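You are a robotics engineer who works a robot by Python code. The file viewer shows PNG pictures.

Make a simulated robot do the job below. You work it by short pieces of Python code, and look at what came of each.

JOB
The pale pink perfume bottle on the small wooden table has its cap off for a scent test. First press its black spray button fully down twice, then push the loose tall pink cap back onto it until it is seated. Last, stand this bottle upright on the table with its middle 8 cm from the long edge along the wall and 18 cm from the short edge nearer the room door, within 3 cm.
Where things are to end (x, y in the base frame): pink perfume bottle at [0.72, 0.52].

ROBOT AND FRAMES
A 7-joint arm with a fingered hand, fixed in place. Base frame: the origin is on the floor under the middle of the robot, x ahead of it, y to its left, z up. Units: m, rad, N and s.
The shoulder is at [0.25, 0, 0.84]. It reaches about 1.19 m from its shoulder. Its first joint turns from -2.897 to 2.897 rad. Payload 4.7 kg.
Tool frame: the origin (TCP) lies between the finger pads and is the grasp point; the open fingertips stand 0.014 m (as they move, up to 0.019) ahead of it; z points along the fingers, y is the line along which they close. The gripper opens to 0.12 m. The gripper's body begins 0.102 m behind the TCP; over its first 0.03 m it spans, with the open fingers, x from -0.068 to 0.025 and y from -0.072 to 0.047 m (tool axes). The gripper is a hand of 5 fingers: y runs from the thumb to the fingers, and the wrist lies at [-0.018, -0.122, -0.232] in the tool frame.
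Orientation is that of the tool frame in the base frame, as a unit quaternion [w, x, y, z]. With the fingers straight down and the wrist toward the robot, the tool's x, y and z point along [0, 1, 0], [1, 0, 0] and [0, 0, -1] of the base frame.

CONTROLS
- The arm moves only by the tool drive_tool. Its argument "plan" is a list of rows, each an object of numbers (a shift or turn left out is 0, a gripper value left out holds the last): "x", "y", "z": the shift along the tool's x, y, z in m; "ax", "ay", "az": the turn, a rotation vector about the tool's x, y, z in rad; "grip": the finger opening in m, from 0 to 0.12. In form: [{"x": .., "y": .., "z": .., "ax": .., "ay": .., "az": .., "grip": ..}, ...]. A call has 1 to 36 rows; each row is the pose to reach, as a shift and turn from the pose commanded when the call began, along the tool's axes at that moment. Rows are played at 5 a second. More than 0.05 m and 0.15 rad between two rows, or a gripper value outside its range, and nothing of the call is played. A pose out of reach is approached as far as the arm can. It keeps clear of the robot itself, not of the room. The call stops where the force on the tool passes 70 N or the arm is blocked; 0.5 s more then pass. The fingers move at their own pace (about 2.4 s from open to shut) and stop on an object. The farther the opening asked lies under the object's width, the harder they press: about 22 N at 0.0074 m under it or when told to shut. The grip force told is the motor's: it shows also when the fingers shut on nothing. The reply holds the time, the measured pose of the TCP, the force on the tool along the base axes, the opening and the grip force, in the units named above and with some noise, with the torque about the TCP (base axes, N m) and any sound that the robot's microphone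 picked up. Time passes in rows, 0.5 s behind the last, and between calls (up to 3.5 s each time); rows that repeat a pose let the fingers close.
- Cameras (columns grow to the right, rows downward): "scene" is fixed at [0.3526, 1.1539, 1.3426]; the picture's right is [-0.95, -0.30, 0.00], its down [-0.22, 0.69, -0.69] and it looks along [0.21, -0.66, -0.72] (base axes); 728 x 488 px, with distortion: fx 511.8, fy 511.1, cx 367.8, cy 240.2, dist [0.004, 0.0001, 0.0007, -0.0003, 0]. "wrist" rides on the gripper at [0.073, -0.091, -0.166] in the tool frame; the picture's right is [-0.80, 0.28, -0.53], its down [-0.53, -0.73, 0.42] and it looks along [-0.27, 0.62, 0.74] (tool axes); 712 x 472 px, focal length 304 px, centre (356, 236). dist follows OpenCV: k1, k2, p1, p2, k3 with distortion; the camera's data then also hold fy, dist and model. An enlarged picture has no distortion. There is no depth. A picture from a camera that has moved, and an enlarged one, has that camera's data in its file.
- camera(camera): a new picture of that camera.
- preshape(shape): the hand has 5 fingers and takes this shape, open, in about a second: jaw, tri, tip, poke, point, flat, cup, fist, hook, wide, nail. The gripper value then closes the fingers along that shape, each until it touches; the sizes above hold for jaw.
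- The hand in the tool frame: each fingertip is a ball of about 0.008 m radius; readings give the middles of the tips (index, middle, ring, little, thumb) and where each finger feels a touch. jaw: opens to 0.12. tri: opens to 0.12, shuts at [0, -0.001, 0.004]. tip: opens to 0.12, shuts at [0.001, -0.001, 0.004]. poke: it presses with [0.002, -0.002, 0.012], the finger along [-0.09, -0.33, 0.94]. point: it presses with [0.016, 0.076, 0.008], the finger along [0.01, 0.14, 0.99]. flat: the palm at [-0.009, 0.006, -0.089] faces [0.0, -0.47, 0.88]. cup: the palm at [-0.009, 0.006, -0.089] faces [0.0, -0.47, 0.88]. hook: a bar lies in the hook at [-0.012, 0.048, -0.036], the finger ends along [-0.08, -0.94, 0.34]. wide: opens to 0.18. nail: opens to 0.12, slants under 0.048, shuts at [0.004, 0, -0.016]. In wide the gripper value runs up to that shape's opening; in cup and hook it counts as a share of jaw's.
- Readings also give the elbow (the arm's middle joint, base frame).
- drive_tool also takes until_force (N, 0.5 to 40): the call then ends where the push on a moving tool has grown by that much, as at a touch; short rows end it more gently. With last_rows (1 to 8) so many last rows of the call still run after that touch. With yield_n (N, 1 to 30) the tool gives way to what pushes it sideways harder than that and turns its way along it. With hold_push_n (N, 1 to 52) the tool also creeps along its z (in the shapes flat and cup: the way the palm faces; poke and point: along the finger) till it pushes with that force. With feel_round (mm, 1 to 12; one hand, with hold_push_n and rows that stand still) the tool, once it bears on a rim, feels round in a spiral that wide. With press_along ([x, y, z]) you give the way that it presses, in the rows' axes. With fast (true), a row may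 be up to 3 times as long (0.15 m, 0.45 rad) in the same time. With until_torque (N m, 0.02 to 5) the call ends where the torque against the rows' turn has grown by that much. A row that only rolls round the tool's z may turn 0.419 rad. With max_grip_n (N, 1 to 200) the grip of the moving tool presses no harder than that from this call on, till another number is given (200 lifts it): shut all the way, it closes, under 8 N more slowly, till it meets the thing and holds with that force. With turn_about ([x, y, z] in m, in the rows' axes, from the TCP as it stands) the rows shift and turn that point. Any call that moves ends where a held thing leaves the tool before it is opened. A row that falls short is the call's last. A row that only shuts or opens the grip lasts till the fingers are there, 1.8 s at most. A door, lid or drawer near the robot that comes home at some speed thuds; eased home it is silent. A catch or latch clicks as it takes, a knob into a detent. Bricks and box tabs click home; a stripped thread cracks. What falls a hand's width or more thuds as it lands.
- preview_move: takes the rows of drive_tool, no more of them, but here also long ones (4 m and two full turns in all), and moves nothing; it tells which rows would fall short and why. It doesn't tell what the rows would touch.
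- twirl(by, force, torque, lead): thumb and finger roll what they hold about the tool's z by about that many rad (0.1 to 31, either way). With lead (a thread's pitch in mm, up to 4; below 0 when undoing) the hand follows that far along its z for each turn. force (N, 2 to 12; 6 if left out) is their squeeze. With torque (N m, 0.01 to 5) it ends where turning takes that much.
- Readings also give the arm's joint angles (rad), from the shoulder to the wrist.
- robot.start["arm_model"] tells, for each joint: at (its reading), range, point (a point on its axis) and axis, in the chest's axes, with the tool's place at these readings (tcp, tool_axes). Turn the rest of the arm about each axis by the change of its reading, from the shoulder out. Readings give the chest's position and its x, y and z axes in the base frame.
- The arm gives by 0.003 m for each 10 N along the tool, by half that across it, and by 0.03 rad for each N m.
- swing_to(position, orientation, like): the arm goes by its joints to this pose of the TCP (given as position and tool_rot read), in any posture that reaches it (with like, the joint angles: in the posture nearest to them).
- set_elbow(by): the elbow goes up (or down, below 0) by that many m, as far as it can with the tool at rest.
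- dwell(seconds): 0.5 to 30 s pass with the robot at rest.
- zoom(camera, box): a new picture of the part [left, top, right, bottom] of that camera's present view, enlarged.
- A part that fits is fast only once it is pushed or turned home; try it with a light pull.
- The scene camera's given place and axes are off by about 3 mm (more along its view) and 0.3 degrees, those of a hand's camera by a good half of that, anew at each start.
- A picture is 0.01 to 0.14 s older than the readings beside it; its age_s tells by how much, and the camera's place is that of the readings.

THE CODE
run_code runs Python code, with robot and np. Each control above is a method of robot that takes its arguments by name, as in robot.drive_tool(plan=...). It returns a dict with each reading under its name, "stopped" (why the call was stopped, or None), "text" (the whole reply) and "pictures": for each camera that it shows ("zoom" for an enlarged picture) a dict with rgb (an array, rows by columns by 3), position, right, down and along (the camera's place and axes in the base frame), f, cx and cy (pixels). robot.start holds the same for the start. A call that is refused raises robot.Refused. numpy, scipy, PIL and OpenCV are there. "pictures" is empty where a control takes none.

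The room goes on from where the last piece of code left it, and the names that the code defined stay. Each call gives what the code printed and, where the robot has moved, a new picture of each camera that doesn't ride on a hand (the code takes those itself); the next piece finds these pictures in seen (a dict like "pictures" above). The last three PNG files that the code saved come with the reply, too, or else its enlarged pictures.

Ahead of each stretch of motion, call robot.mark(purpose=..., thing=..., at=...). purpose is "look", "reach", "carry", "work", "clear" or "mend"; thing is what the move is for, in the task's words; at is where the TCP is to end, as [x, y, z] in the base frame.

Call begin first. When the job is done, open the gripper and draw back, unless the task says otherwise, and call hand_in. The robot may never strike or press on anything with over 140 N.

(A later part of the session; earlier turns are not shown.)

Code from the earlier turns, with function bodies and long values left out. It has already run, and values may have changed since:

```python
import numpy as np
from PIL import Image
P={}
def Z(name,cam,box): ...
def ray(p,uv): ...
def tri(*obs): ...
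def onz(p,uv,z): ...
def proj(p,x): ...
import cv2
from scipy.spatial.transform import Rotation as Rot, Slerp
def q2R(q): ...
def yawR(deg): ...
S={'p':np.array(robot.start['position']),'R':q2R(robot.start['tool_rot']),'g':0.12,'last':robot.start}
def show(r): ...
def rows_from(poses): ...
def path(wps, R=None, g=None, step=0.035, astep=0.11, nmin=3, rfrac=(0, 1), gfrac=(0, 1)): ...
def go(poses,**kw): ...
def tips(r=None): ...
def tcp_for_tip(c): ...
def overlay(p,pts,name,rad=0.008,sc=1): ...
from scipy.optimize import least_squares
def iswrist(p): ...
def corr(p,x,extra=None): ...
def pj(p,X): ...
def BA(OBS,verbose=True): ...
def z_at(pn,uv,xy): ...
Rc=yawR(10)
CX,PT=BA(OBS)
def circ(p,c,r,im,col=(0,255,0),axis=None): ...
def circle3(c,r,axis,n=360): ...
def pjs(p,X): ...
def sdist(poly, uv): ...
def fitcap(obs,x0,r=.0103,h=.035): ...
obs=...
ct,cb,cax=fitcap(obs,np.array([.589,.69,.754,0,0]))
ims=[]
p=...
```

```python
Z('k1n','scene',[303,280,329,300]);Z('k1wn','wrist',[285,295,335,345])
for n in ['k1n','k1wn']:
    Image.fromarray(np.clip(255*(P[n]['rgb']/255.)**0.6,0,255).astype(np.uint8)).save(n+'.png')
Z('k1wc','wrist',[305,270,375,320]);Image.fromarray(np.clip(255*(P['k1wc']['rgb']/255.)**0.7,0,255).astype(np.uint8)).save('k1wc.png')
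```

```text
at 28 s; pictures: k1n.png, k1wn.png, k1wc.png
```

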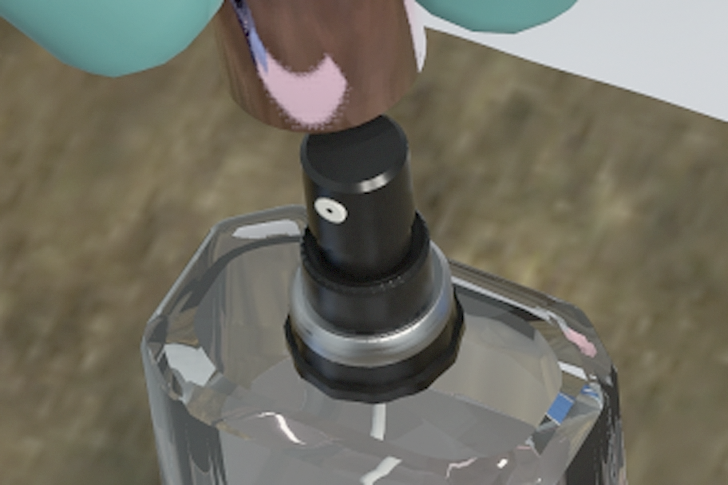

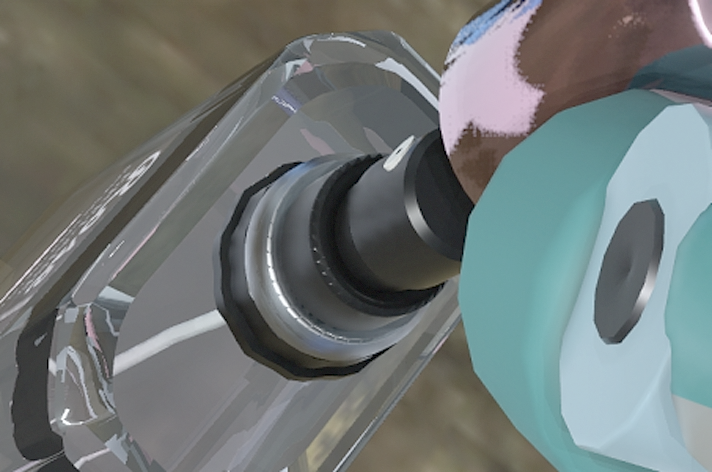

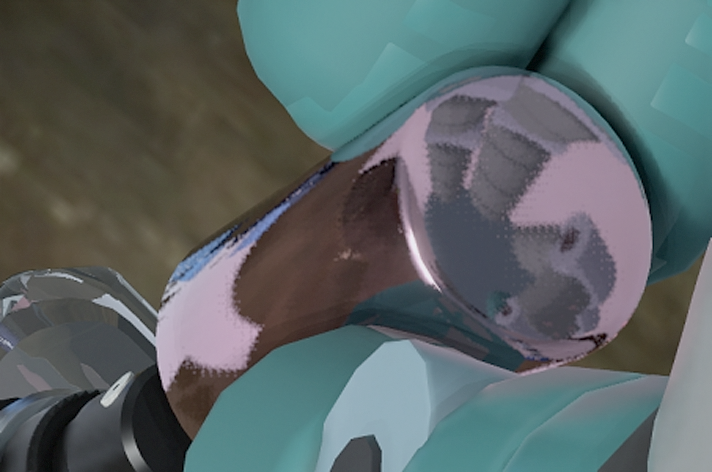

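```python
from scipy.spatial import ConvexHull
def hull(pts):
    h=ConvexHull(pts);v=pts[h.vertices];return np.vstack([v,v[:1]])
UP=np.array([0,0,1.])
def capsil(p,t,ax,r=.0103,h=.035):
    b=t-h*ax
    X=np.vstack([circle3(t,r-.0006,ax,120),circle3(t-.0007*ax,r,ax,120),circle3(b,r,ax,120)]);return hull(pjs(p,X))
def joint(capobs,neckobs,btnobs,t0):
    def un(x):
        ax=np.array([x[3],x[4],1]);ax/=np.linalg.norm(ax);return x[:3],ax,x[5:7],x[7],np.r_[x[8:11],0,0,0],x[11]
    def res(x):
        t,ax,bxy,zn,e,rc=un(x);out=list(e[:3]/0.0015)+list((bxy-PT['btn'][:2])/0.001)+[(rc-.0103)/.0002]
        cam=lambda n: corr(n,CX,e if iswrist(P[n]) else None)
        for n,us in capobs.items():
            H=capsil(cam(n),t,ax,rc);out+=[sdist(H,np.array(u,float))/2 for u in us]
        for n,us in neckobs.items():
            H=pjs(cam(n),circle3([*bxy,zn],.0093,UP));out+=[sdist(H,np.array(u,float))/2 for u in us]
        for n,us in btnobs.items():
            H=pjs(cam(n),circle3([*bxy,.7030],.0055,UP));out+=[sdist(H,np.array(u,float))/2 for u in us]
        return np.array(out)
    s=least_squares(res,np.r_[t0,0,0,PT['btn'][:2],.673,0,0,0,.0103],x_scale=[.001]*3+[.03]*2+[.001]*7)
    t,ax,bxy,zn,e,rc=un(s.x);sd=np.sqrt(np.diag(np.linalg.inv(s.jac.T@s.jac)))
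    print('rms',np.sqrt(np.mean(s.fun**2)).round(2),'top',t.round(4),'bot',(t-.035*ax).round(4),'ax',ax.round(3),'bottle',bxy.round(4),round(zn,4),'e',e[:3].round(4),'r',round(rc,4),'sd',sd.round(4))
    return t,ax,bxy
capobs={'k1b':[(306,67),(231,130),(243,98),(270,76),(345,74),(372,95),(381,118)],
 'k1n':[(222,50),(229,85),(245,110),(275,127),(310,133),(350,128),(390,108),(415,82),(426,50),(422,15)],
 'k1wc':[(156,340),(160,305),(178,266),(162,385),(180,425),(250,213),(320,165),(500,67),(545,74),(600,112),(638,175),(653,240),(642,300),(610,343),(570,363)]}
neckobs={'k1n':[(284,326),(292,362),(312,388),(345,400),(385,402),(425,389),(453,362),(466,325)],
 'k1wn':[(246,190),(223,229),(214,272),(219,312),(241,350),(288,379),(338,377),(284,164)]}
btnobs={'k1n':[(300,152),(409,148),(385,116),(330,186),(360,190),(390,178)],'k1wn':[(407,180),(412,215),(430,246),(418,146)]}
ct,cax,bxy=joint(capobs,neckobs,btnobs,ct)
```

```text
rms 0.76 top [0.5904 0.6894 0.754 ] bot [0.588 0.69  0.719] ax [ 0.07  -0.018  0.997] bottle [0.5867 0.6889] 0.672 e [ 0.0024 -0.0005 -0.0009] r 0.0103 sd [0.0002 0.0003 0.0003 0.0072 0.0077 0.0001 0.0001 0.0002 0.0003 0.0002
 0.0005 0.0001]
at 28 s; pictures: none, as the robot has not moved
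```

```python
def level_pose(ct,cax,bxy,zb):
    cb=ct-.035*cax;k=np.cross(cax,UP);dR=Rot.from_rotvec(k/np.linalg.norm(k)*np.arccos(cax[2]))
    pm=np.array(S['last']['position'])
    pnew=np.array([*bxy,zb])+dR.apply(pm-cb)
    return S['p']+(pnew-pm),dR*S['R']
p1,R1=level_pose(ct,cax,bxy,0.710)
p2=p1-[0,0,0.016]
robot.mark(purpose='carry',thing='loose tall pink cap',at=p2.round(3).tolist())
r=go(path([p1,p2],R=R1,step=0.006,rfrac=(0,0.4)),until_force=4)
def shots(tag):
    Z(tag+'s','scene',[298,262,334,302]);Z(tag+'w','wrist',[295,270,385,340])
    for n in [tag+'s',tag+'w']: Image.fromarray(np.clip(255*(P[n]['rgb']/255.)**0.7,0,255).astype(np.uint8)).save(n+'.png')
shots('k2')
```

```text
time: 29.4
position: [0.5837, 0.6894, 0.7222]
tool_rot: [0.033, 0.642, 0.766, 0.015]
contact_force: [0.1, 0.2, 0.0]
ft_torque: [-0.04, -0.02, 0.01]
finger_gap: 0.0159
finger_force: 14.7
shape: tri
fingertips: [[0.0101, 0.014, 0.0039], [-0.0099, 0.0158, 0.0044], [-0.0307, -0.0046, -0.0777], [-0.0438, -0.0061, -0.0837], [0.0005, -0.0157, 0.0032]]
touch: [[0.0068, 0.0103, 0.0033], [-0.0072, 0.0099, 0.0042], -, -, [-0.0003, -0.0081, 0.0031]]
joint angles: [-1.274, 0.457, 0.405, 1.389, -0.96, 0.808, 1.754]
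elbow: [0.3407, 0.3044, 1.1859]
joints allow a turn about the tool's z of: [1.92, -0.698]
chest position: [0.2499, 0.0006, 0.8405]
chest axes: [[1.0, 0.0, -0.0001], [0.0, 1.0, -0.0002], [0.0001, 0.0002, 1.0]]
at 29 s; pictures: scene, k2s.png, k2w.png
```

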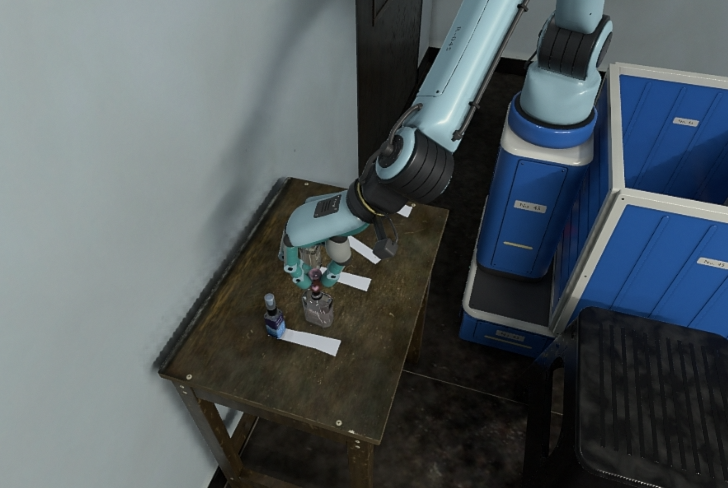

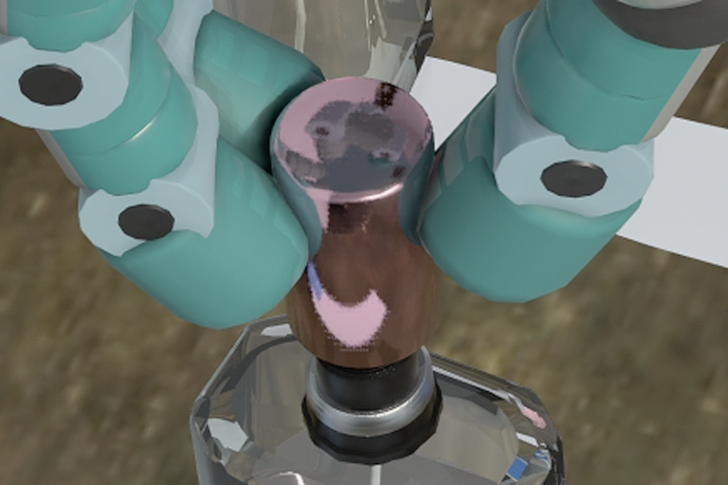

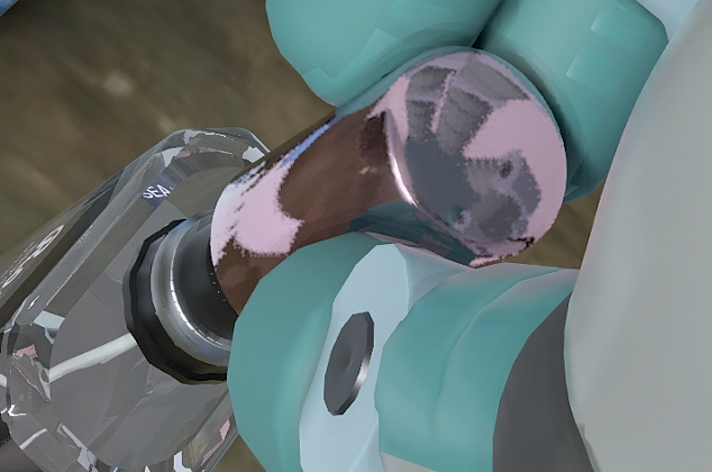

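```python
PT['btn'][:2]=bxy
capobs={'k2s':[(352,76),(315,83),(285,106),(271,145),(395,84),(423,109),(434,142),(287,310),(294,336),(318,358),(360,369),(400,361),(427,338),(438,305)],
 'k2w':[(211,245),(215,207),(230,181),(218,280),(233,310),(285,141),(330,114),(450,47),(490,52),(530,85),(556,125),(567,175),(558,220),(532,249),(495,264)]}
neckobs={'k2s':[(302,402),(308,432),(325,452),(350,462),(380,463),(412,452),(434,430),(442,398)],
 'k2w':[(148,240),(130,272),(123,305),(128,335),(146,363),(182,383),(215,381),(178,220)]}
ct,cax,bxy2=joint(capobs,neckobs,{},np.array([.586,.689,.73]))
print(S['p'])
```

```text
rms 0.83 top [0.5852 0.6888 0.7306] bot [0.586  0.6893 0.6956] ax [-0.021 -0.013  1.   ] bottle [0.5864 0.6893] 0.6731 e [ 0.0011  0.001  -0.0004] r 0.0103 sd [0.0004 0.0008 0.001  0.0077 0.0095 0.0004 0.0007 0.0011 0.0004 0.0006
 0.0008 0.0001]
[0.58284049 0.68740795 0.72286932]
at 29 s; pictures: none, as the robot has not moved
```

```python
cax_h=cax*np.array([.6,.6,1]);cax_h/=np.linalg.norm(cax_h)
p1,R2=level_pose(ct,cax_h,bxy2,0.6915)
robot.mark(purpose='work',thing='loose tall pink cap',at=[.584,.689,.699])
ps=[(p1,R2,None)]+[(p1-[0,0,d],R2,None) for d in [.003,.006,.008,.010,.0115,.013,.0145,.016,.0175,.019,.0205,.022,.0235,.025,.0265,.028]]
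r=go(ps,until_force=6);shots('k3')
```

```text
time: 31.7
position: [0.5853, 0.6883, 0.709]
tool_rot: [0.029, 0.642, 0.766, 0.011]
contact_force: [-0.6, 0.5, 2.1]
ft_torque: [0.04, 0.05, -0.01]
finger_gap: 0.0158
finger_force: 20.3
shape: tri
fingertips: [[0.0104, 0.0144, 0.0033], [-0.0099, 0.0138, 0.0025], [-0.0307, -0.0046, -0.0777], [-0.0438, -0.0061, -0.0837], [0.0009, -0.0143, 0.0016]]
touch: [[0.0078, 0.0098, 0.0032], [-0.0073, 0.0101, 0.003], -, -, [0.001, -0.0084, 0.0034]]
joint angles: [-1.269, 0.501, 0.349, 1.424, -0.965, 0.787, 1.766]
elbow: [0.3463, 0.3134, 1.1833]
joints allow a turn about the tool's z of: [1.92, -0.698]
chest position: [0.2498, 0.0006, 0.8405]
chest axes: [[1.0, 0.0001, 0.0], [-0.0001, 1.0, -0.0001], [0.0, 0.0001, 1.0]]
stopped in row 9: the force on the tool changed by as much as was asked; the commanded pose now lies on the row's line, as far along as the tool got
at 32 s; pictures: scene, k3s.png, k3w.png
```

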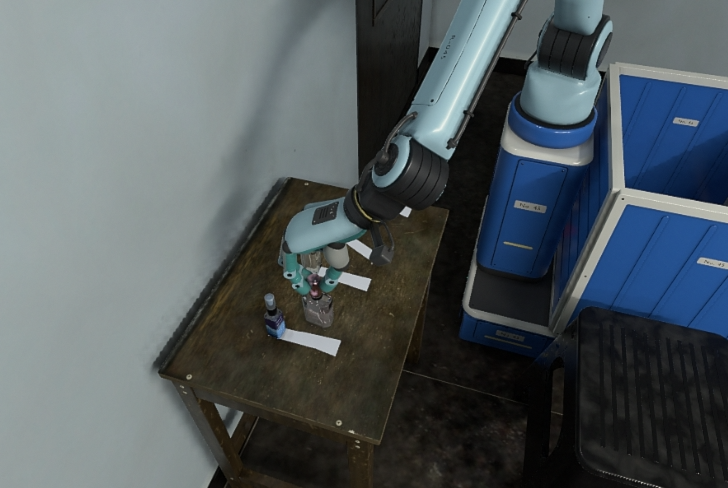

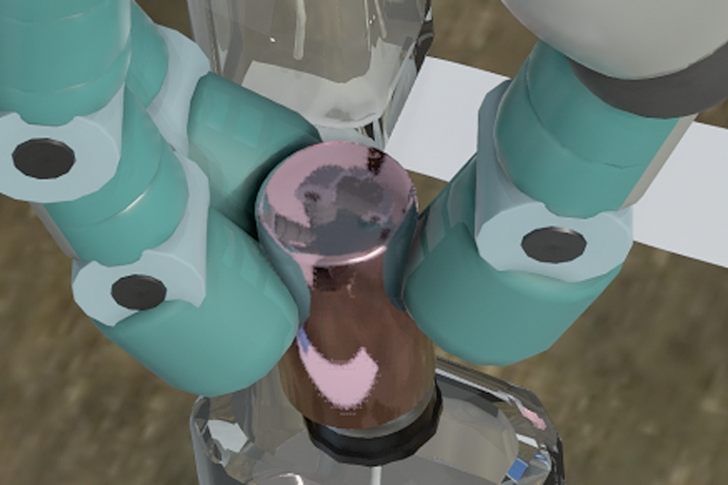

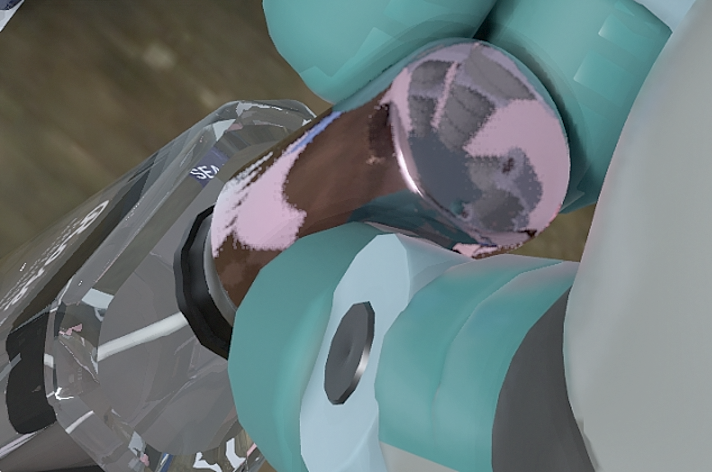

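```python
capobs={'k3s':[(335,141),(298,149),(268,175),(256,210),(380,149),(406,173),(418,205),(279,370),(287,397),(310,419),(355,430),(395,421),(423,398),(436,365)],
 'k3w':[(211,245),(215,205),(230,178),(218,278),(235,308),(285,138),(330,109),(455,40),(495,47),(535,80),(560,122),(570,172),(561,213),(535,241),(495,256)]}
neckobs={'k3s':[(308,434),(325,453),(350,463),(380,464),(412,453),(434,431),(442,398)],
 'k3w':[(198,217),(181,247),(174,275),(179,308),(198,339),(225,357)]}
ct,cax,bxy3=joint(capobs,neckobs,{},np.array([.586,.689,.718]))
Z('k3n','scene',[308,287,327,301]);Image.fromarray(np.clip(255*(P['k3n']['rgb']/255.)**0.7,0,255).astype(np.uint8)).save('k3n.png')
```

```text
rms 0.55 top [0.5885 0.689  0.7167] bot [0.5876 0.6895 0.6817] ax [ 0.025 -0.015  1.   ] bottle [0.5866 0.6889] 0.6722 e [ 0.0005  0.0009 -0.0002] r 0.0104 sd [0.0005 0.0008 0.001  0.0084 0.0102 0.0004 0.0007 0.0011 0.0004 0.0006
 0.0009 0.0001]
at 32 s; pictures: k3n.png
```

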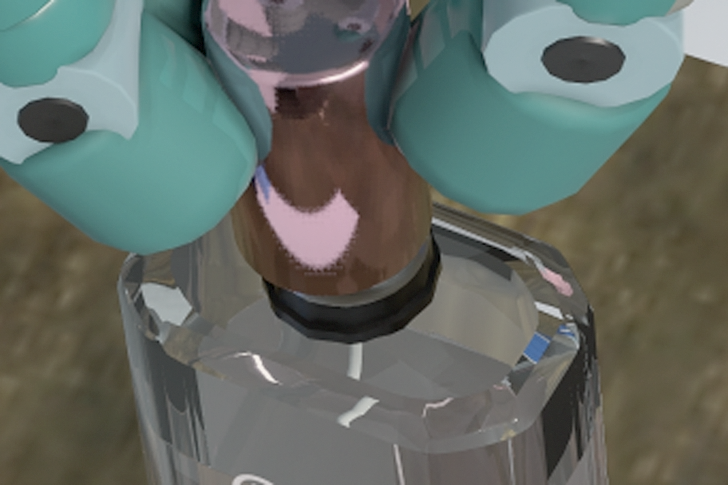

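```python
cax_h=cax*np.array([.7,.7,1]);cax_h/=np.linalg.norm(cax_h)
p1,R3=level_pose(ct,cax_h,bxy3,0.6825)
ps=[(p1,R3,None)]+[(p1-[0,0,d],R3,None) for d in np.arange(1,17)*0.0012]
r=go(ps,until_force=10);shots('k4')
```

```text
time: 35.6
position: [0.5831, 0.6895, 0.7007]
tool_rot: [0.038, 0.643, 0.765, 0.01]
contact_force: [-0.3, 0.4, 3.4]
ft_torque: [0.01, 0.03, -0.02]
finger_gap: 0.0165
finger_force: 19.8
shape: tri
fingertips: [[0.0096, 0.0131, 0.0045], [-0.0099, 0.0138, 0.0025], [-0.0307, -0.0046, -0.0777], [-0.0438, -0.0061, -0.0837], [0.0005, -0.015, 0.0026]]
touch: [[0.0075, 0.01, 0.0044], [-0.0068, 0.0098, 0.003], -, -, [0.001, -0.0076, 0.0032]]
joint angles: [-1.276, 0.511, 0.361, 1.417, -0.986, 0.799, 1.785]
elbow: [0.347, 0.3207, 1.1786]
joints allow a turn about the tool's z of: [1.92, -0.873]
chest position: [0.2498, 0.0005, 0.8405]
chest axes: [[1.0, 0.0001, 0.0], [-0.0001, 1.0, -0.0001], [0.0, 0.0001, 1.0]]
heard: snap
stopped in row 17: the force on the tool changed by as much as was asked; the commanded pose now lies on the row's line, as far along as the tool got
at 36 s; pictures: scene, k4s.png, k4w.png
```

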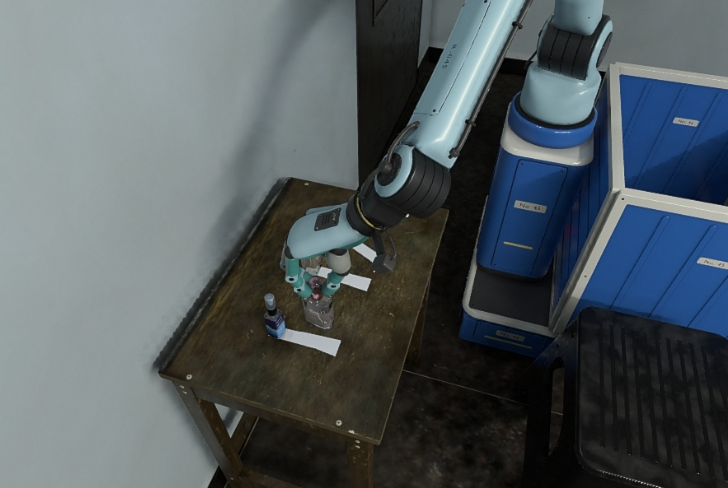

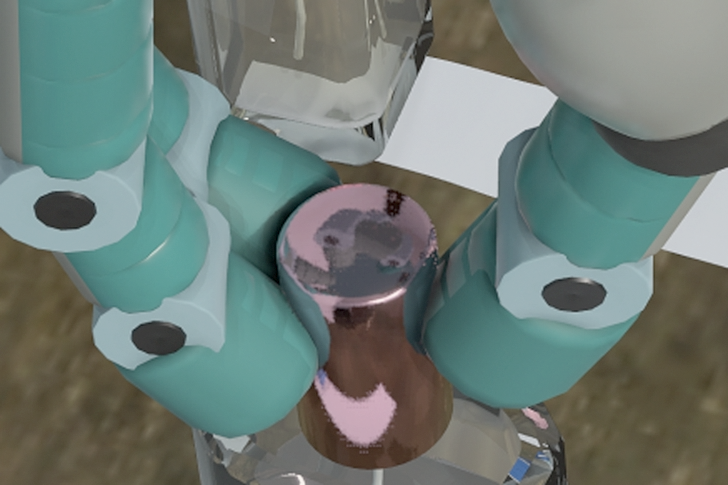

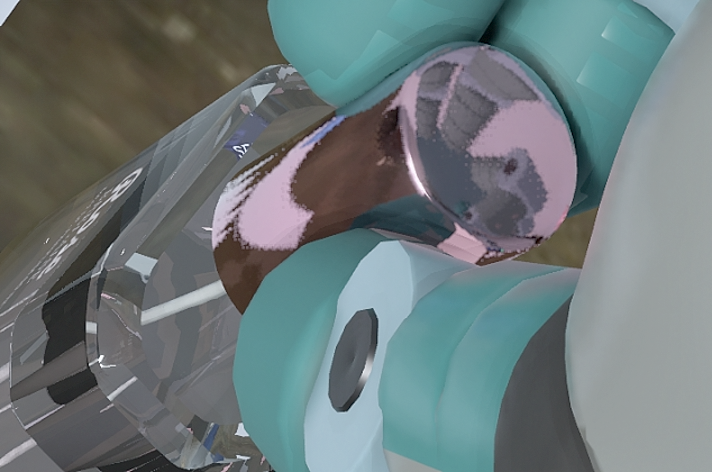

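```python
obs={'k4s':([(357,183),(320,190),(290,217),(277,252),(400,191),(428,216),(438,247)],[(298,410),(306,437),(330,459),(375,469),(413,460),(441,436),(453,400)]),
     'k4w':([(465,43),(500,48),(540,81),(566,125),(577,175),(568,218),(542,246)],[(213,245),(217,207),(232,181),(221,280),(238,310)])}
ct,cb,cax=fitcap(obs,np.array([.586,.689,.708,0,0]))
Z('k4n','scene',[296,280,341,330]);Image.fromarray(np.clip(255*(P['k4n']['rgb']/255.)**0.7,0,255).astype(np.uint8)).save('k4n.png')
for yaw in [84,60,-6]:
    Rg=yawR(yaw)
    ps=path([[.586,.689,.745],[.586,.689,.655]],R=Rg,step=0.03,rfrac=(0,0.5))
    print(yaw,len(ps),robot.preview_move(plan=rows_from(ps[:36]))['text'])
```

```text
rms 2.2 top [0.5874 0.6861 0.705 ] bottom [0.5867 0.6874 0.67  ] axis [ 0.022 -0.038  0.999]
84 31 every row is in reach
fingertips at the last pose, as now bent (base frame): [[0.578, 0.702, 0.648], [0.599, 0.7, 0.649], [0.615, 0.679, 0.73], [0.629, 0.677, 0.736], [0.585, 0.673, 0.65]]
60 21 every row is in reach
fingertips at the last pose, as now bent (base frame): [[0.585, 0.705, 0.648], [0.603, 0.694, 0.649], [0.61, 0.668, 0.73], [0.621, 0.66, 0.736], [0.579, 0.674, 0.65]]
-6 8 every row is in reach
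fingertips at the last pose, as now bent (base frame): [[0.601, 0.696, 0.648], [0.599, 0.675, 0.649], [0.578, 0.658, 0.73], [0.576, 0.644, 0.736], [0.571, 0.689, 0.65]]
at 36 s; pictures: scene, k4n.png
```

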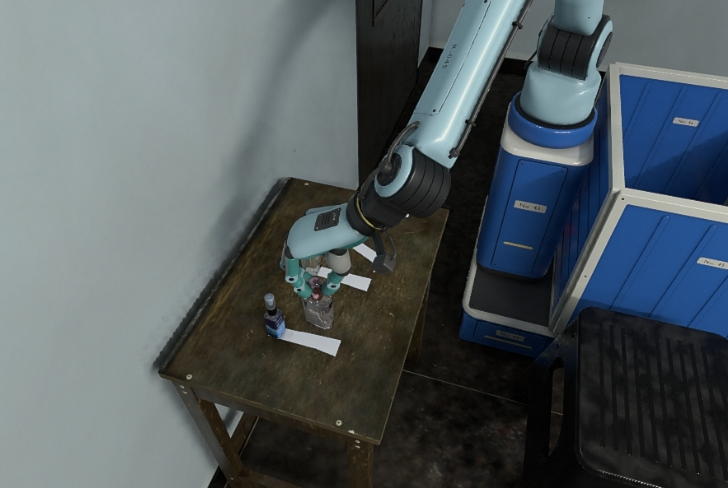

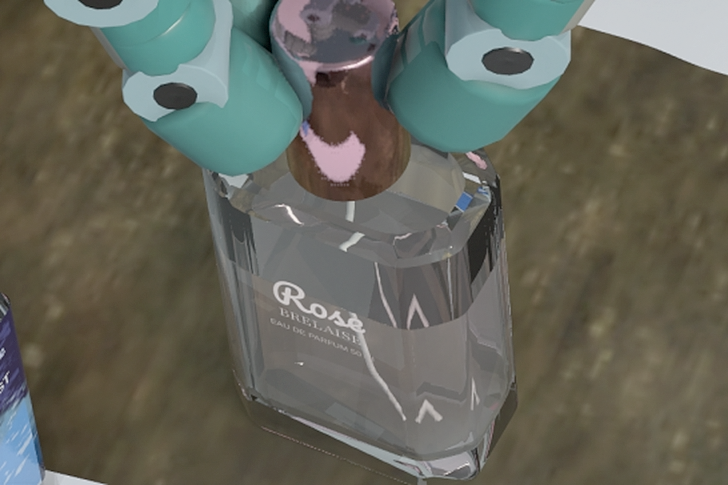

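```python
Rg=yawR(-6)
robot.mark(purpose='reach',thing='pink perfume bottle',at=[.586,.689,.657])
p=S['p'].copy();Rn=S['R']
S['g']=0.016
rel=[(p+[0,0,0.001],Rn,0.024),(p+[0,0,0.0015],Rn,0.034)]
S0=dict(S);S['p']=rel[-1][0];S['g']=0.034
ps=path([[0.5858,0.6889,0.700],[0.5858,0.6889,0.6575]],R=Rg,g=0.068,step=0.008,astep=0.09,rfrac=(0,0.45),gfrac=(0,0.2));S.update(S0)
# hold height until the fingers are wider than the bottle
ps=[(np.r_[q[0][:2],max(q[0][2],0.70 if i<3 else 0)],q[1],max(q[2],0.044+0.012*i) if i<2 else 0.068) for i,q in enumerate(ps)]
for q in ps: print(q[0].round(4),round(q[2],3))
r=go(rel+ps,until_force=6);print(tips()[[0,1,4]])
Z('g1','scene',[275,265,360,335]);Z('g1w','wrist',[240,220,420,400])
```

```text
[0.5857 0.6889 0.7004] 0.045
[0.5858 0.6889 0.7   ] 0.062
[0.5858 0.6889 0.7   ] 0.068
[0.5858 0.6889 0.6869] 0.068
[0.5858 0.6889 0.6805] 0.068
[0.5858 0.6889 0.6738] 0.068
[0.5858 0.6889 0.6672] 0.068
[0.5858 0.6889 0.6614] 0.068
[0.5858 0.6889 0.6575] 0.068
time: 39.6
position: [0.5856, 0.6877, 0.6546]
tool_rot: [0.002, 0.743, 0.67, 0.001]
contact_force: [1.0, -0.1, -0.7]
ft_torque: [0.0, 0.01, -0.03]
finger_gap: 0.0659
finger_force: 0.1
shape: tri
fingertips: [[0.0108, 0.0425, 0.0047], [-0.0104, 0.0419, 0.0047], [-0.0308, -0.0087, -0.0668], [-0.0431, -0.0101, -0.0739], [0.0002, -0.0425, 0.0026]]
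joint angles: [-1.271, 0.606, 0.363, 1.332, -0.857, 0.904, 1.944]
elbow: [0.3584, 0.3495, 1.1401]
joints allow a turn about the tool's z of: [1.745, -1.047]
chest position: [0.2499, 0.0006, 0.8405]
chest axes: [[1.0, 0.0, -0.0001], [0.0, 1.0, -0.0002], [0.0001, 0.0002, 1.0]]
[[0.629  0.6941 0.6501]
 [0.6262 0.673  0.6501]
 [0.5434 0.6923 0.6518]]
at 40 s; pictures: scene, g1.png, g1w.png
```

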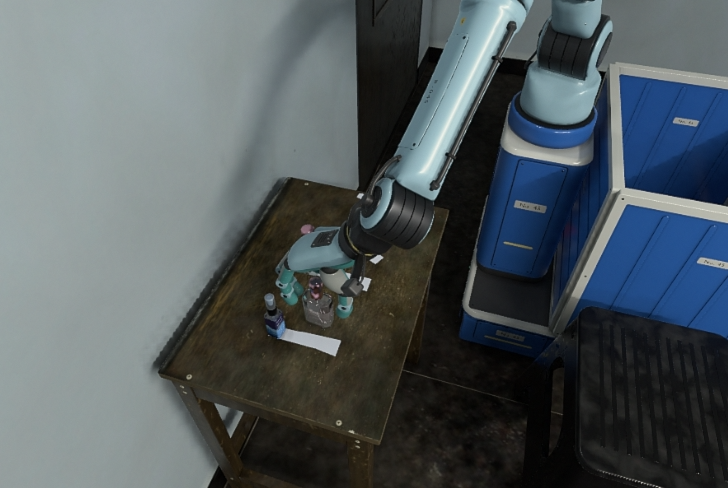

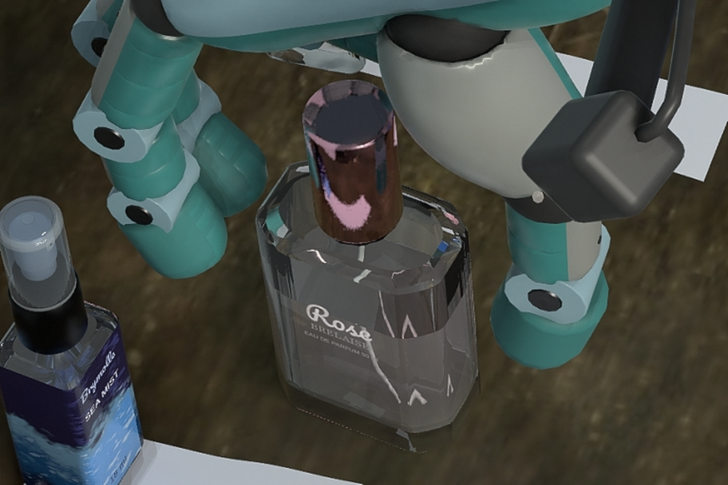

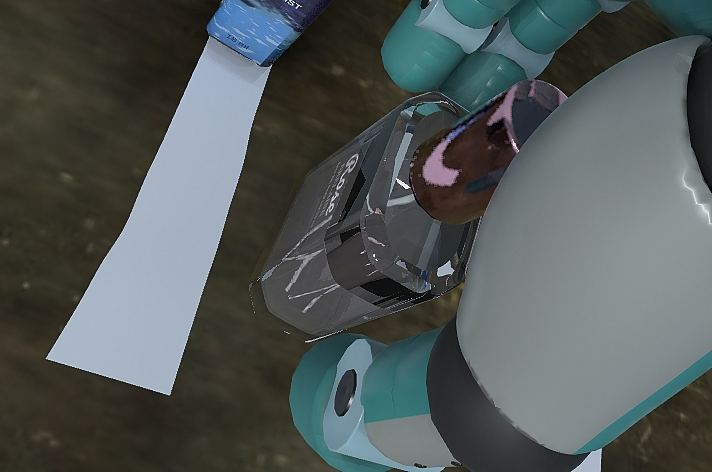

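```python
def octo(c,z,yaw,w=.025,d=.014,cw=.008,cd=.005):
    o=np.array([[w,d-cd],[w-cw,d],[-w+cw,d],[-w,d-cd],[-w,-d+cd],[-w+cw,-d],[w-cw,-d],[w,-d+cd],[w,d-cd]])
    return Rot.from_euler('z',yaw,degrees=True).apply(np.c_[o,np.zeros(9)])+[c[0],c[1],z]
ims=[]
for n in ['g1','g1w']:
    p=dict(corr(n,CX));p['rgb']=np.clip(255*(p['rgb']/255.)**0.7,0,255).astype(np.uint8);im=overlay(p,tips()[[0,1,4]],None)
    for z in [.6005,.669]: cv2.polylines(im,[pjs(p,octo(bxy3,z,-6)).round().astype(np.int32)],False,(255,255,0),1)
    circ(p,[*bxy3,.707],.0103,im);circ(p,[*bxy3,.672],.0103,im);ims.append(im[:,:712])
Image.fromarray(np.vstack(ims)).save('o.png')
```

```text
at 40 s; pictures: o.png
```

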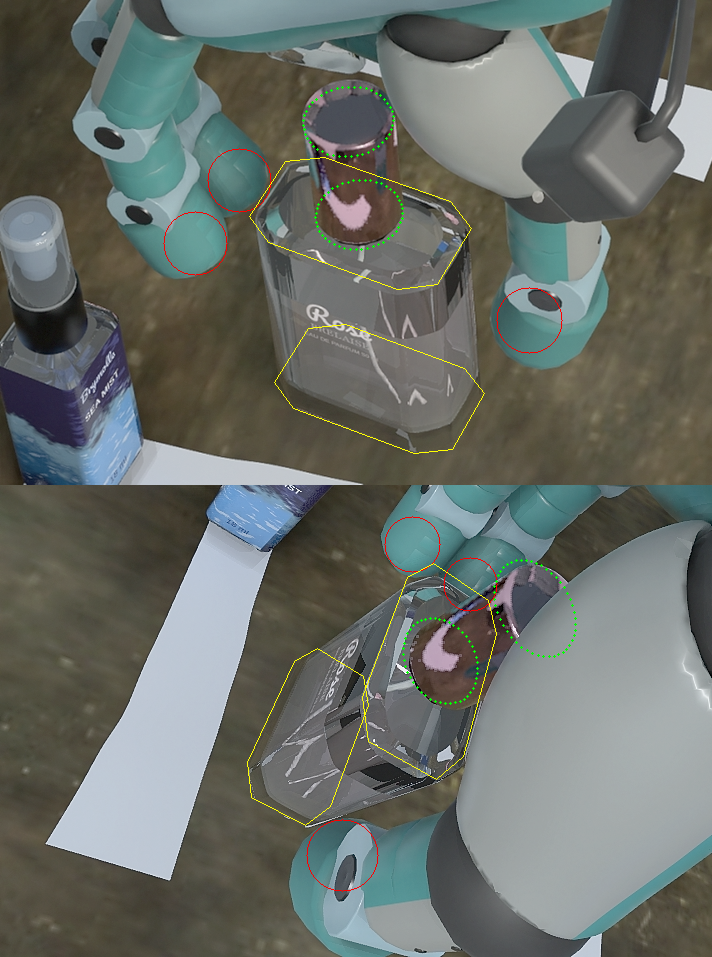

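```python
p=S['p']+[0.0004,0.0008,0]
r=go([(p,Rg,0.058),(p,Rg,0.050),(p,Rg,0.038),(p,Rg,0.038),(p,Rg,0.038)],max_grip_n=16);print(tips()[[0,1,4]])
Z('g2','scene',[275,265,360,335]);Z('g2w','wrist',[240,220,420,400])
```

```text
time: 41.9
position: [0.587, 0.6876, 0.6538]
tool_rot: [0.002, 0.743, 0.67, 0.001]
contact_force: [-0.5, 0.3, -0.1]
mean force: [0.01, 0.16, -0.09]
ft_torque: [-0.02, 0.03, 0.0]
finger_gap: 0.0435
finger_force: 15.9
shape: tri
fingertips: [[0.0109, 0.031, 0.0055], [-0.0101, 0.0313, 0.0056], [-0.0301, -0.0062, -0.0768], [-0.0429, -0.0079, -0.083], [0.0, -0.0304, 0.0035]]
touch: [[0.0097, 0.0256, 0.0058], [-0.0072, 0.026, 0.0048], -, -, [0.0001, -0.0229, 0.0034]]
joint angles: [-1.269, 0.607, 0.361, 1.33, -0.855, 0.904, 1.943]
elbow: [0.3584, 0.3495, 1.1401]
joints allow a turn about the tool's z of: [1.745, -1.047]
chest position: [0.2499, 0.0006, 0.8405]
chest axes: [[1.0, 0.0, -0.0001], [0.0, 1.0, -0.0002], [0.0001, 0.0002, 1.0]]
[[0.619  0.6952 0.6484]
 [0.6171 0.6743 0.6483]
 [0.5568 0.6907 0.6502]]
at 42 s; pictures: scene, g2.png, g2w.png
```

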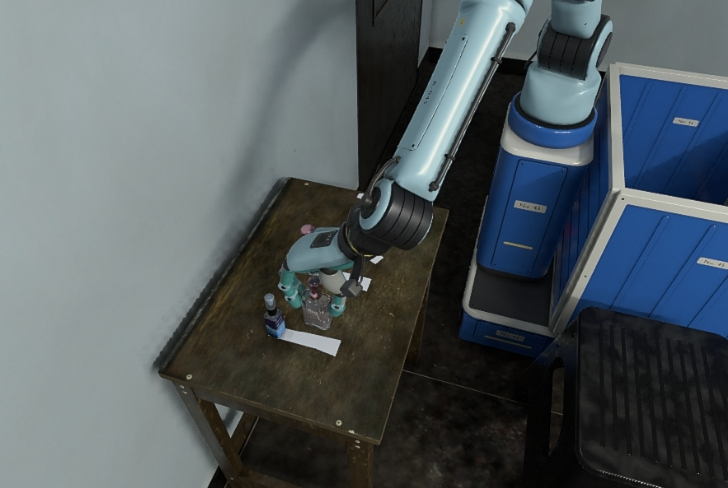

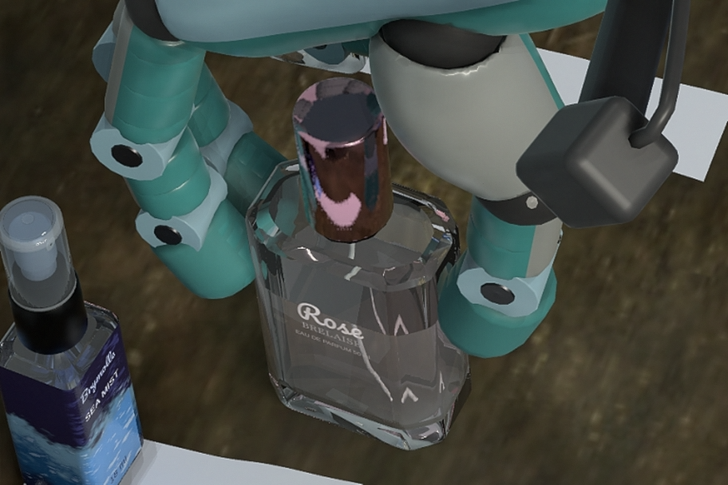

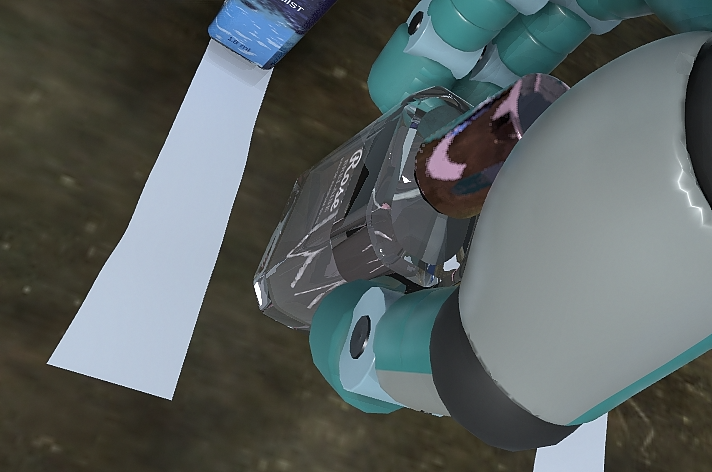

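```python
robot.mark(purpose='carry',thing='pink perfume bottle',at=[.72,.52,.655])
p=S['p'].copy();off=np.array(S['last']['position'])-p
goal=np.array([0.7195,0.520,0.654])-off
ps=path([p+[0,0,0.07],p+[0.012,-0.014,0.125],[0.653,0.604,0.802],goal+[-0.010,0.013,0.125],goal+[0,0,0.07],goal+[0,0,0.014]],step=0.03)
print(len(ps),robot.preview_move(plan=rows_from(ps))['text'])
r=go(ps);print(tips()[[0,1,4]])
Z('d1','scene',[240,190,330,270]);Z('d1w','wrist',[240,220,420,400])
```

```text
22 every row is in reach
fingertips at the last pose, as now bent (base frame): [[0.751, 0.529, 0.665], [0.749, 0.508, 0.665], [0.709, 0.492, 0.746], [0.707, 0.479, 0.752], [0.689, 0.524, 0.666]]
time: 46.8
position: [0.7198, 0.5195, 0.6687]
tool_rot: [0.002, 0.743, 0.67, 0.001]
contact_force: [0.4, 0.3, -1.5]
ft_torque: [0.0, -0.01, 0.0]
finger_gap: 0.0435
finger_force: 16.3
shape: tri
fingertips: [[0.0109, 0.031, 0.0055], [-0.0101, 0.0313, 0.0056], [-0.03, -0.0052, -0.0781], [-0.0436, -0.0063, -0.0841], [0.0011, -0.0294, 0.0032]]
touch: [[0.0102, 0.0264, 0.005], [-0.0073, 0.0256, 0.0039], -, -, [0.0008, -0.0231, 0.0028]]
joint angles: [-0.981, 0.358, 0.508, 1.541, -1.026, 0.675, 1.895]
elbow: [0.4184, 0.2477, 1.1957]
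joints allow a turn about the tool's z of: [1.92, -3.491]
chest position: [0.2499, 0.0006, 0.8405]
chest axes: [[1.0, 0.0, -0.0001], [0.0, 1.0, -0.0002], [0.0001, 0.0002, 1.0]]
[[0.7518 0.5271 0.6633]
 [0.7499 0.5062 0.6632]
 [0.6907 0.5236 0.6654]]
at 47 s; pictures: scene, d1.png, d1w.png
```

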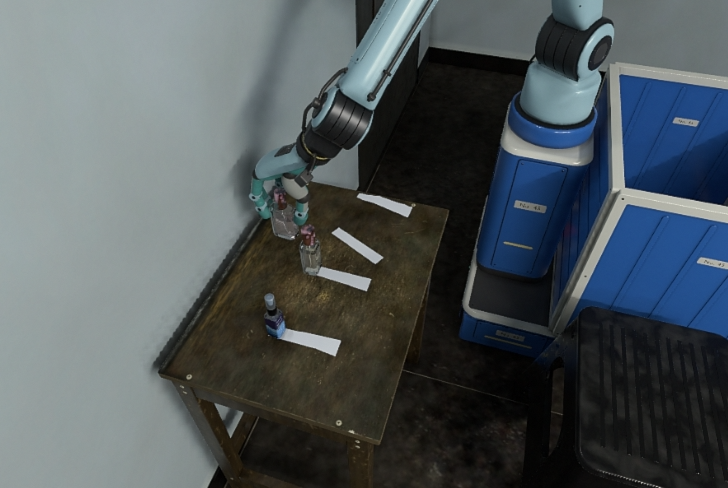

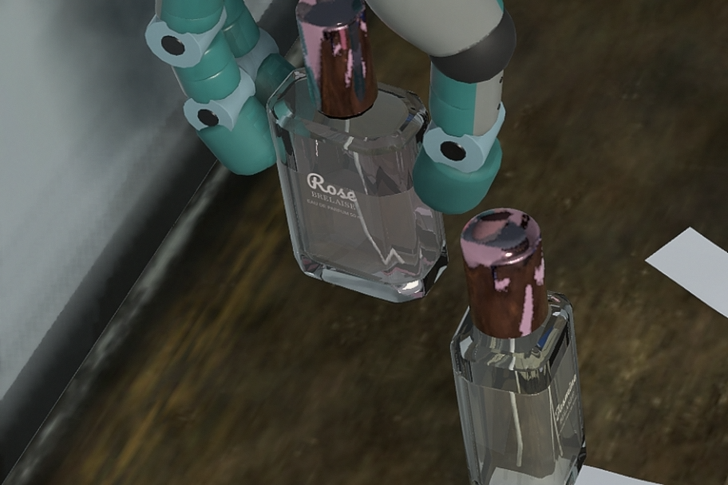

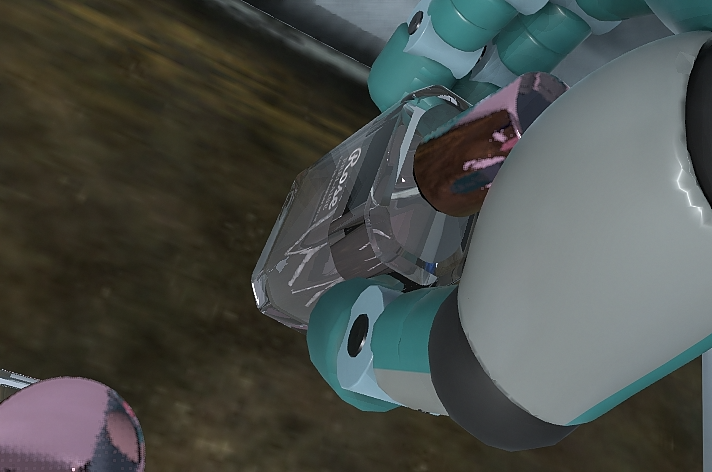

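```python
p=S['p'].copy()
r=go([(p-[0,0,d],Rg,None) for d in [.004,.008,.011,.013,.0145,.016,.0175,.019,.0205,.022,.0235]],until_force=3.5)
Z('d2','scene',[245,185,335,255]);Z('d2w','wrist',[240,220,420,400])
```

```text
time: 48.9
position: [0.7194, 0.5211, 0.6547]
tool_rot: [0.002, 0.743, 0.67, 0.001]
contact_force: [0.2, 0.9, -0.3]
ft_torque: [-0.04, -0.05, 0.0]
finger_gap: 0.0438
finger_force: 16.4
shape: tri
fingertips: [[0.0109, 0.031, 0.0055], [-0.0101, 0.0313, 0.0056], [-0.03, -0.0052, -0.0781], [-0.0436, -0.0063, -0.0841], [0.0011, -0.0294, 0.0032]]
touch: [[0.0103, 0.0267, 0.0047], [-0.0062, 0.0255, 0.004], -, -, [0.0011, -0.0228, 0.0028]]
joint angles: [-0.983, 0.393, 0.483, 1.559, -1.059, 0.661, 1.937]
elbow: [0.4206, 0.2545, 1.189]
joints allow a turn about the tool's z of: [1.92, -3.491]
chest position: [0.2499, 0.0006, 0.8405]
chest axes: [[1.0, 0.0, -0.0001], [0.0, 1.0, -0.0002], [0.0001, 0.0002, 1.0]]
stopped in row 8: the force on the tool changed by as much as was asked; the commanded pose now lies on the row's line, as far along as the tool got
at 49 s; pictures: scene, d2.png, d2w.png
```

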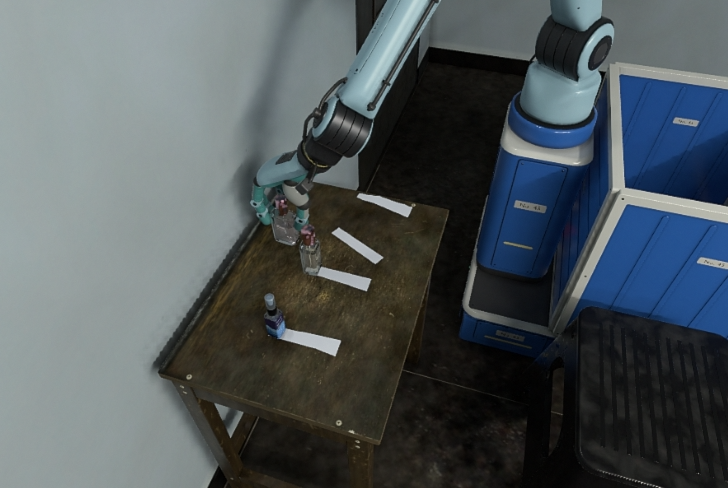

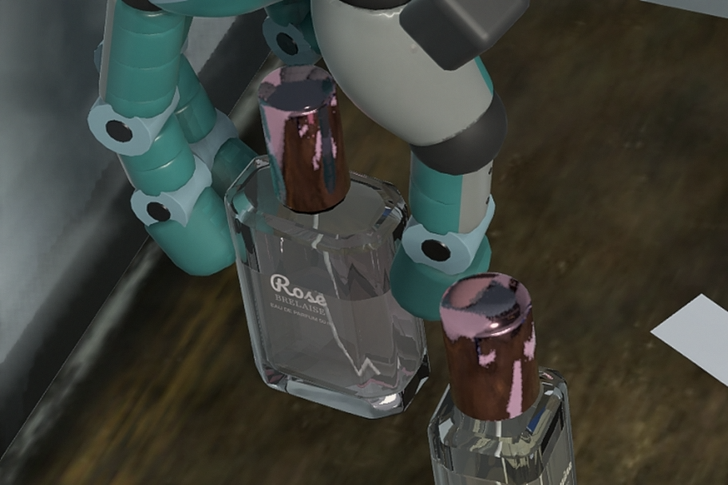

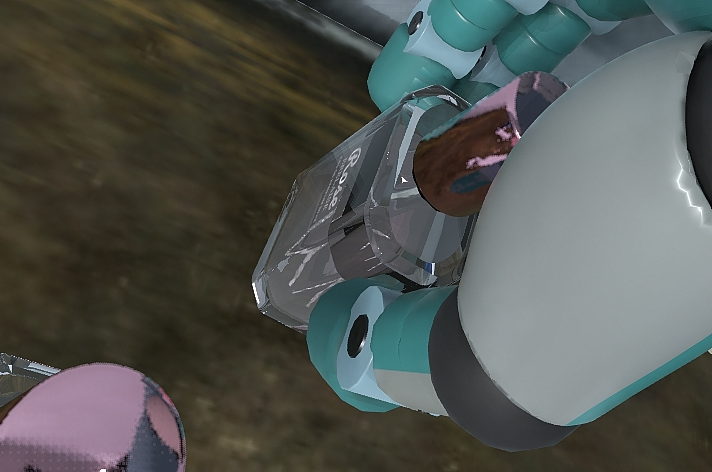

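```python
robot.mark(purpose='clear',thing='pink perfume bottle',at=[.62,.46,.85])
p=S['p'].copy();R=S['R']
r=go([(p-[0,0,.0005],R,0.048),(p-[0,0,.0005],R,0.056),(p-[0,0,.0005],R,0.066),(p-[0,0,.0005],R,0.066)],max_grip_n=200)
if 'touch' not in r['text']:
    r=go(path([p+[0,0,0.06],p+[-0.012,-0.006,0.115],[0.62,0.46,0.85]],step=0.035))
Z('e1','scene',[245,185,335,255]);Z('e2','scene',[266,188,302,224]);P['w9']=robot.camera(camera='wrist')['pictures']['wrist'];Image.fromarray(P['w9']['rgb']).save('w9.png')
```

```text
time: 50.9
position: [0.7195, 0.5213, 0.6545]
tool_rot: [0.002, 0.743, 0.67, 0.001]
contact_force: [0.2, 0.7, -0.5]
mean force: [-0.06, -0.02, 0.07]
ft_torque: [0.0, 0.02, 0.0]
finger_gap: 0.0648
finger_force: 0.1
shape: tri
fingertips: [[0.0114, 0.041, 0.0047], [-0.0096, 0.0404, 0.0051], [-0.0289, -0.0081, -0.0659], [-0.0428, -0.0105, -0.074], [0.0002, -0.0412, 0.0034]]
joint angles: [-0.983, 0.394, 0.483, 1.559, -1.059, 0.661, 1.937]
elbow: [0.4206, 0.2545, 1.189]
joints allow a turn about the tool's z of: [1.92, -3.491]
chest position: [0.2499, 0.0006, 0.8405]
chest axes: [[1.0, 0.0, -0.0001], [0.0, 1.0, -0.0002], [0.0001, 0.0002, 1.0]]
time: 53.4
position: [0.6187, 0.4603, 0.849]
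tool_rot: [0.001, 0.743, 0.669, 0.002]
contact_force: [0.6, -0.1, 0.1]
ft_torque: [0.0, 0.0, -0.02]
finger_gap: 0.0649
finger_force: 0.1
shape: tri
fingertips: [[0.0114, 0.041, 0.0047], [-0.0096, 0.0404, 0.0051], [-0.0289, -0.0081, -0.0659], [-0.0428, -0.0105, -0.074], [0.0002, -0.0412, 0.0034]]
joint angles: [-1.079, 0.019, 0.374, 1.789, -0.824, 0.871, 1.702]
elbow: [0.3129, 0.1204, 1.2944]
joints allow a turn about the tool's z of: [1.92, -0.698]
chest position: [0.2499, 0.0005, 0.8405]
chest axes: [[1.0, 0.0, -0.0001], [0.0, 1.0, -0.0001], [0.0001, 0.0001, 1.0]]
at 53 s; pictures: scene, e1.png, e2.png, w9.png
```

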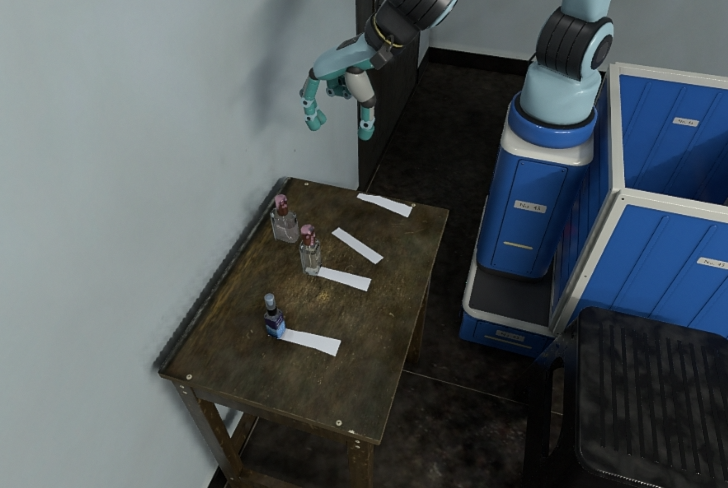

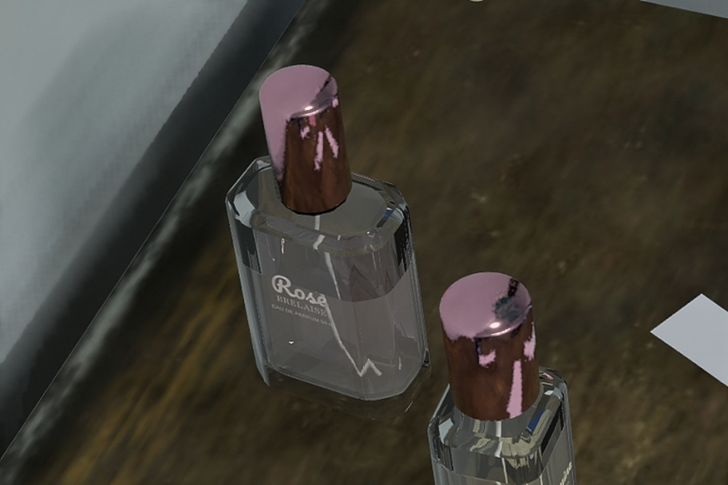

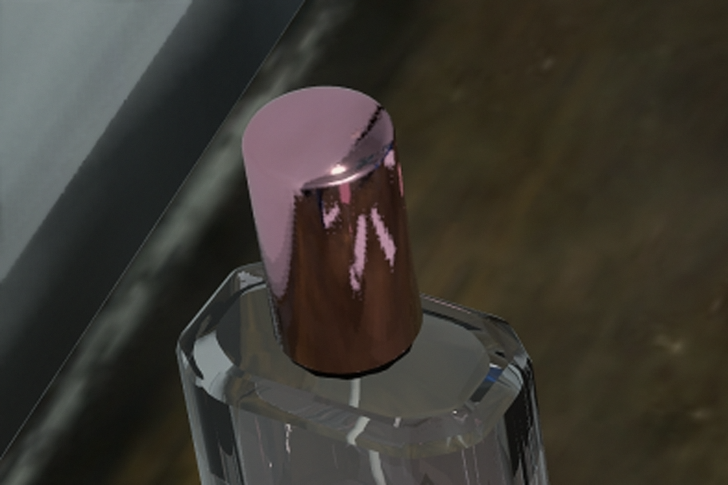

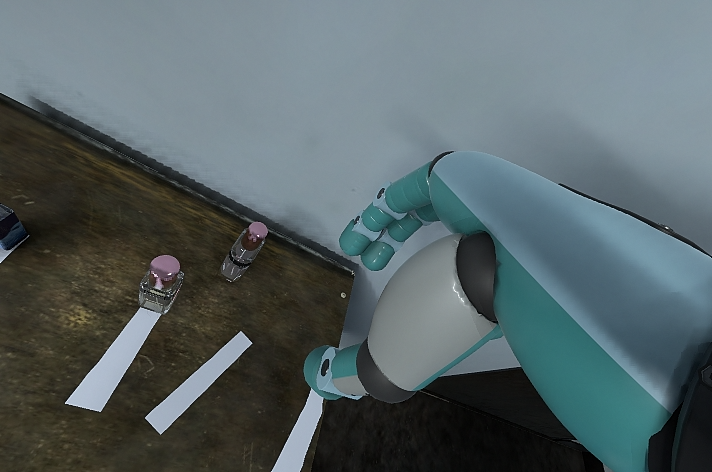

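```python
Z('f1','wrist',[212,215,282,290]);Z('f2','scene',[274,204,295,220])
for n in ['f1','f2']: Image.fromarray(np.clip(255*(P[n]['rgb']/255.)**0.65,0,255).astype(np.uint8)).save(n+'.png')
# earlier picture while the cap was pressed, and just after release
a=np.clip(255*(P['k4n']['rgb'][0:260,200:520]/255.)**0.65,0,255).astype(np.uint8);b=np.clip(255*(P['g1']['rgb'][70:270,235:480]/255.)**0.65,0,255).astype(np.uint8)
Image.fromarray(np.hstack([cv2.resize(a,(640,520),interpolation=cv2.INTER_CUBIC),cv2.resize(b,(637,520),interpolation=cv2.INTER_CUBIC)])).save('cmp.png')
```

```text
at 53 s; pictures: f1.png, f2.png, cmp.png
```

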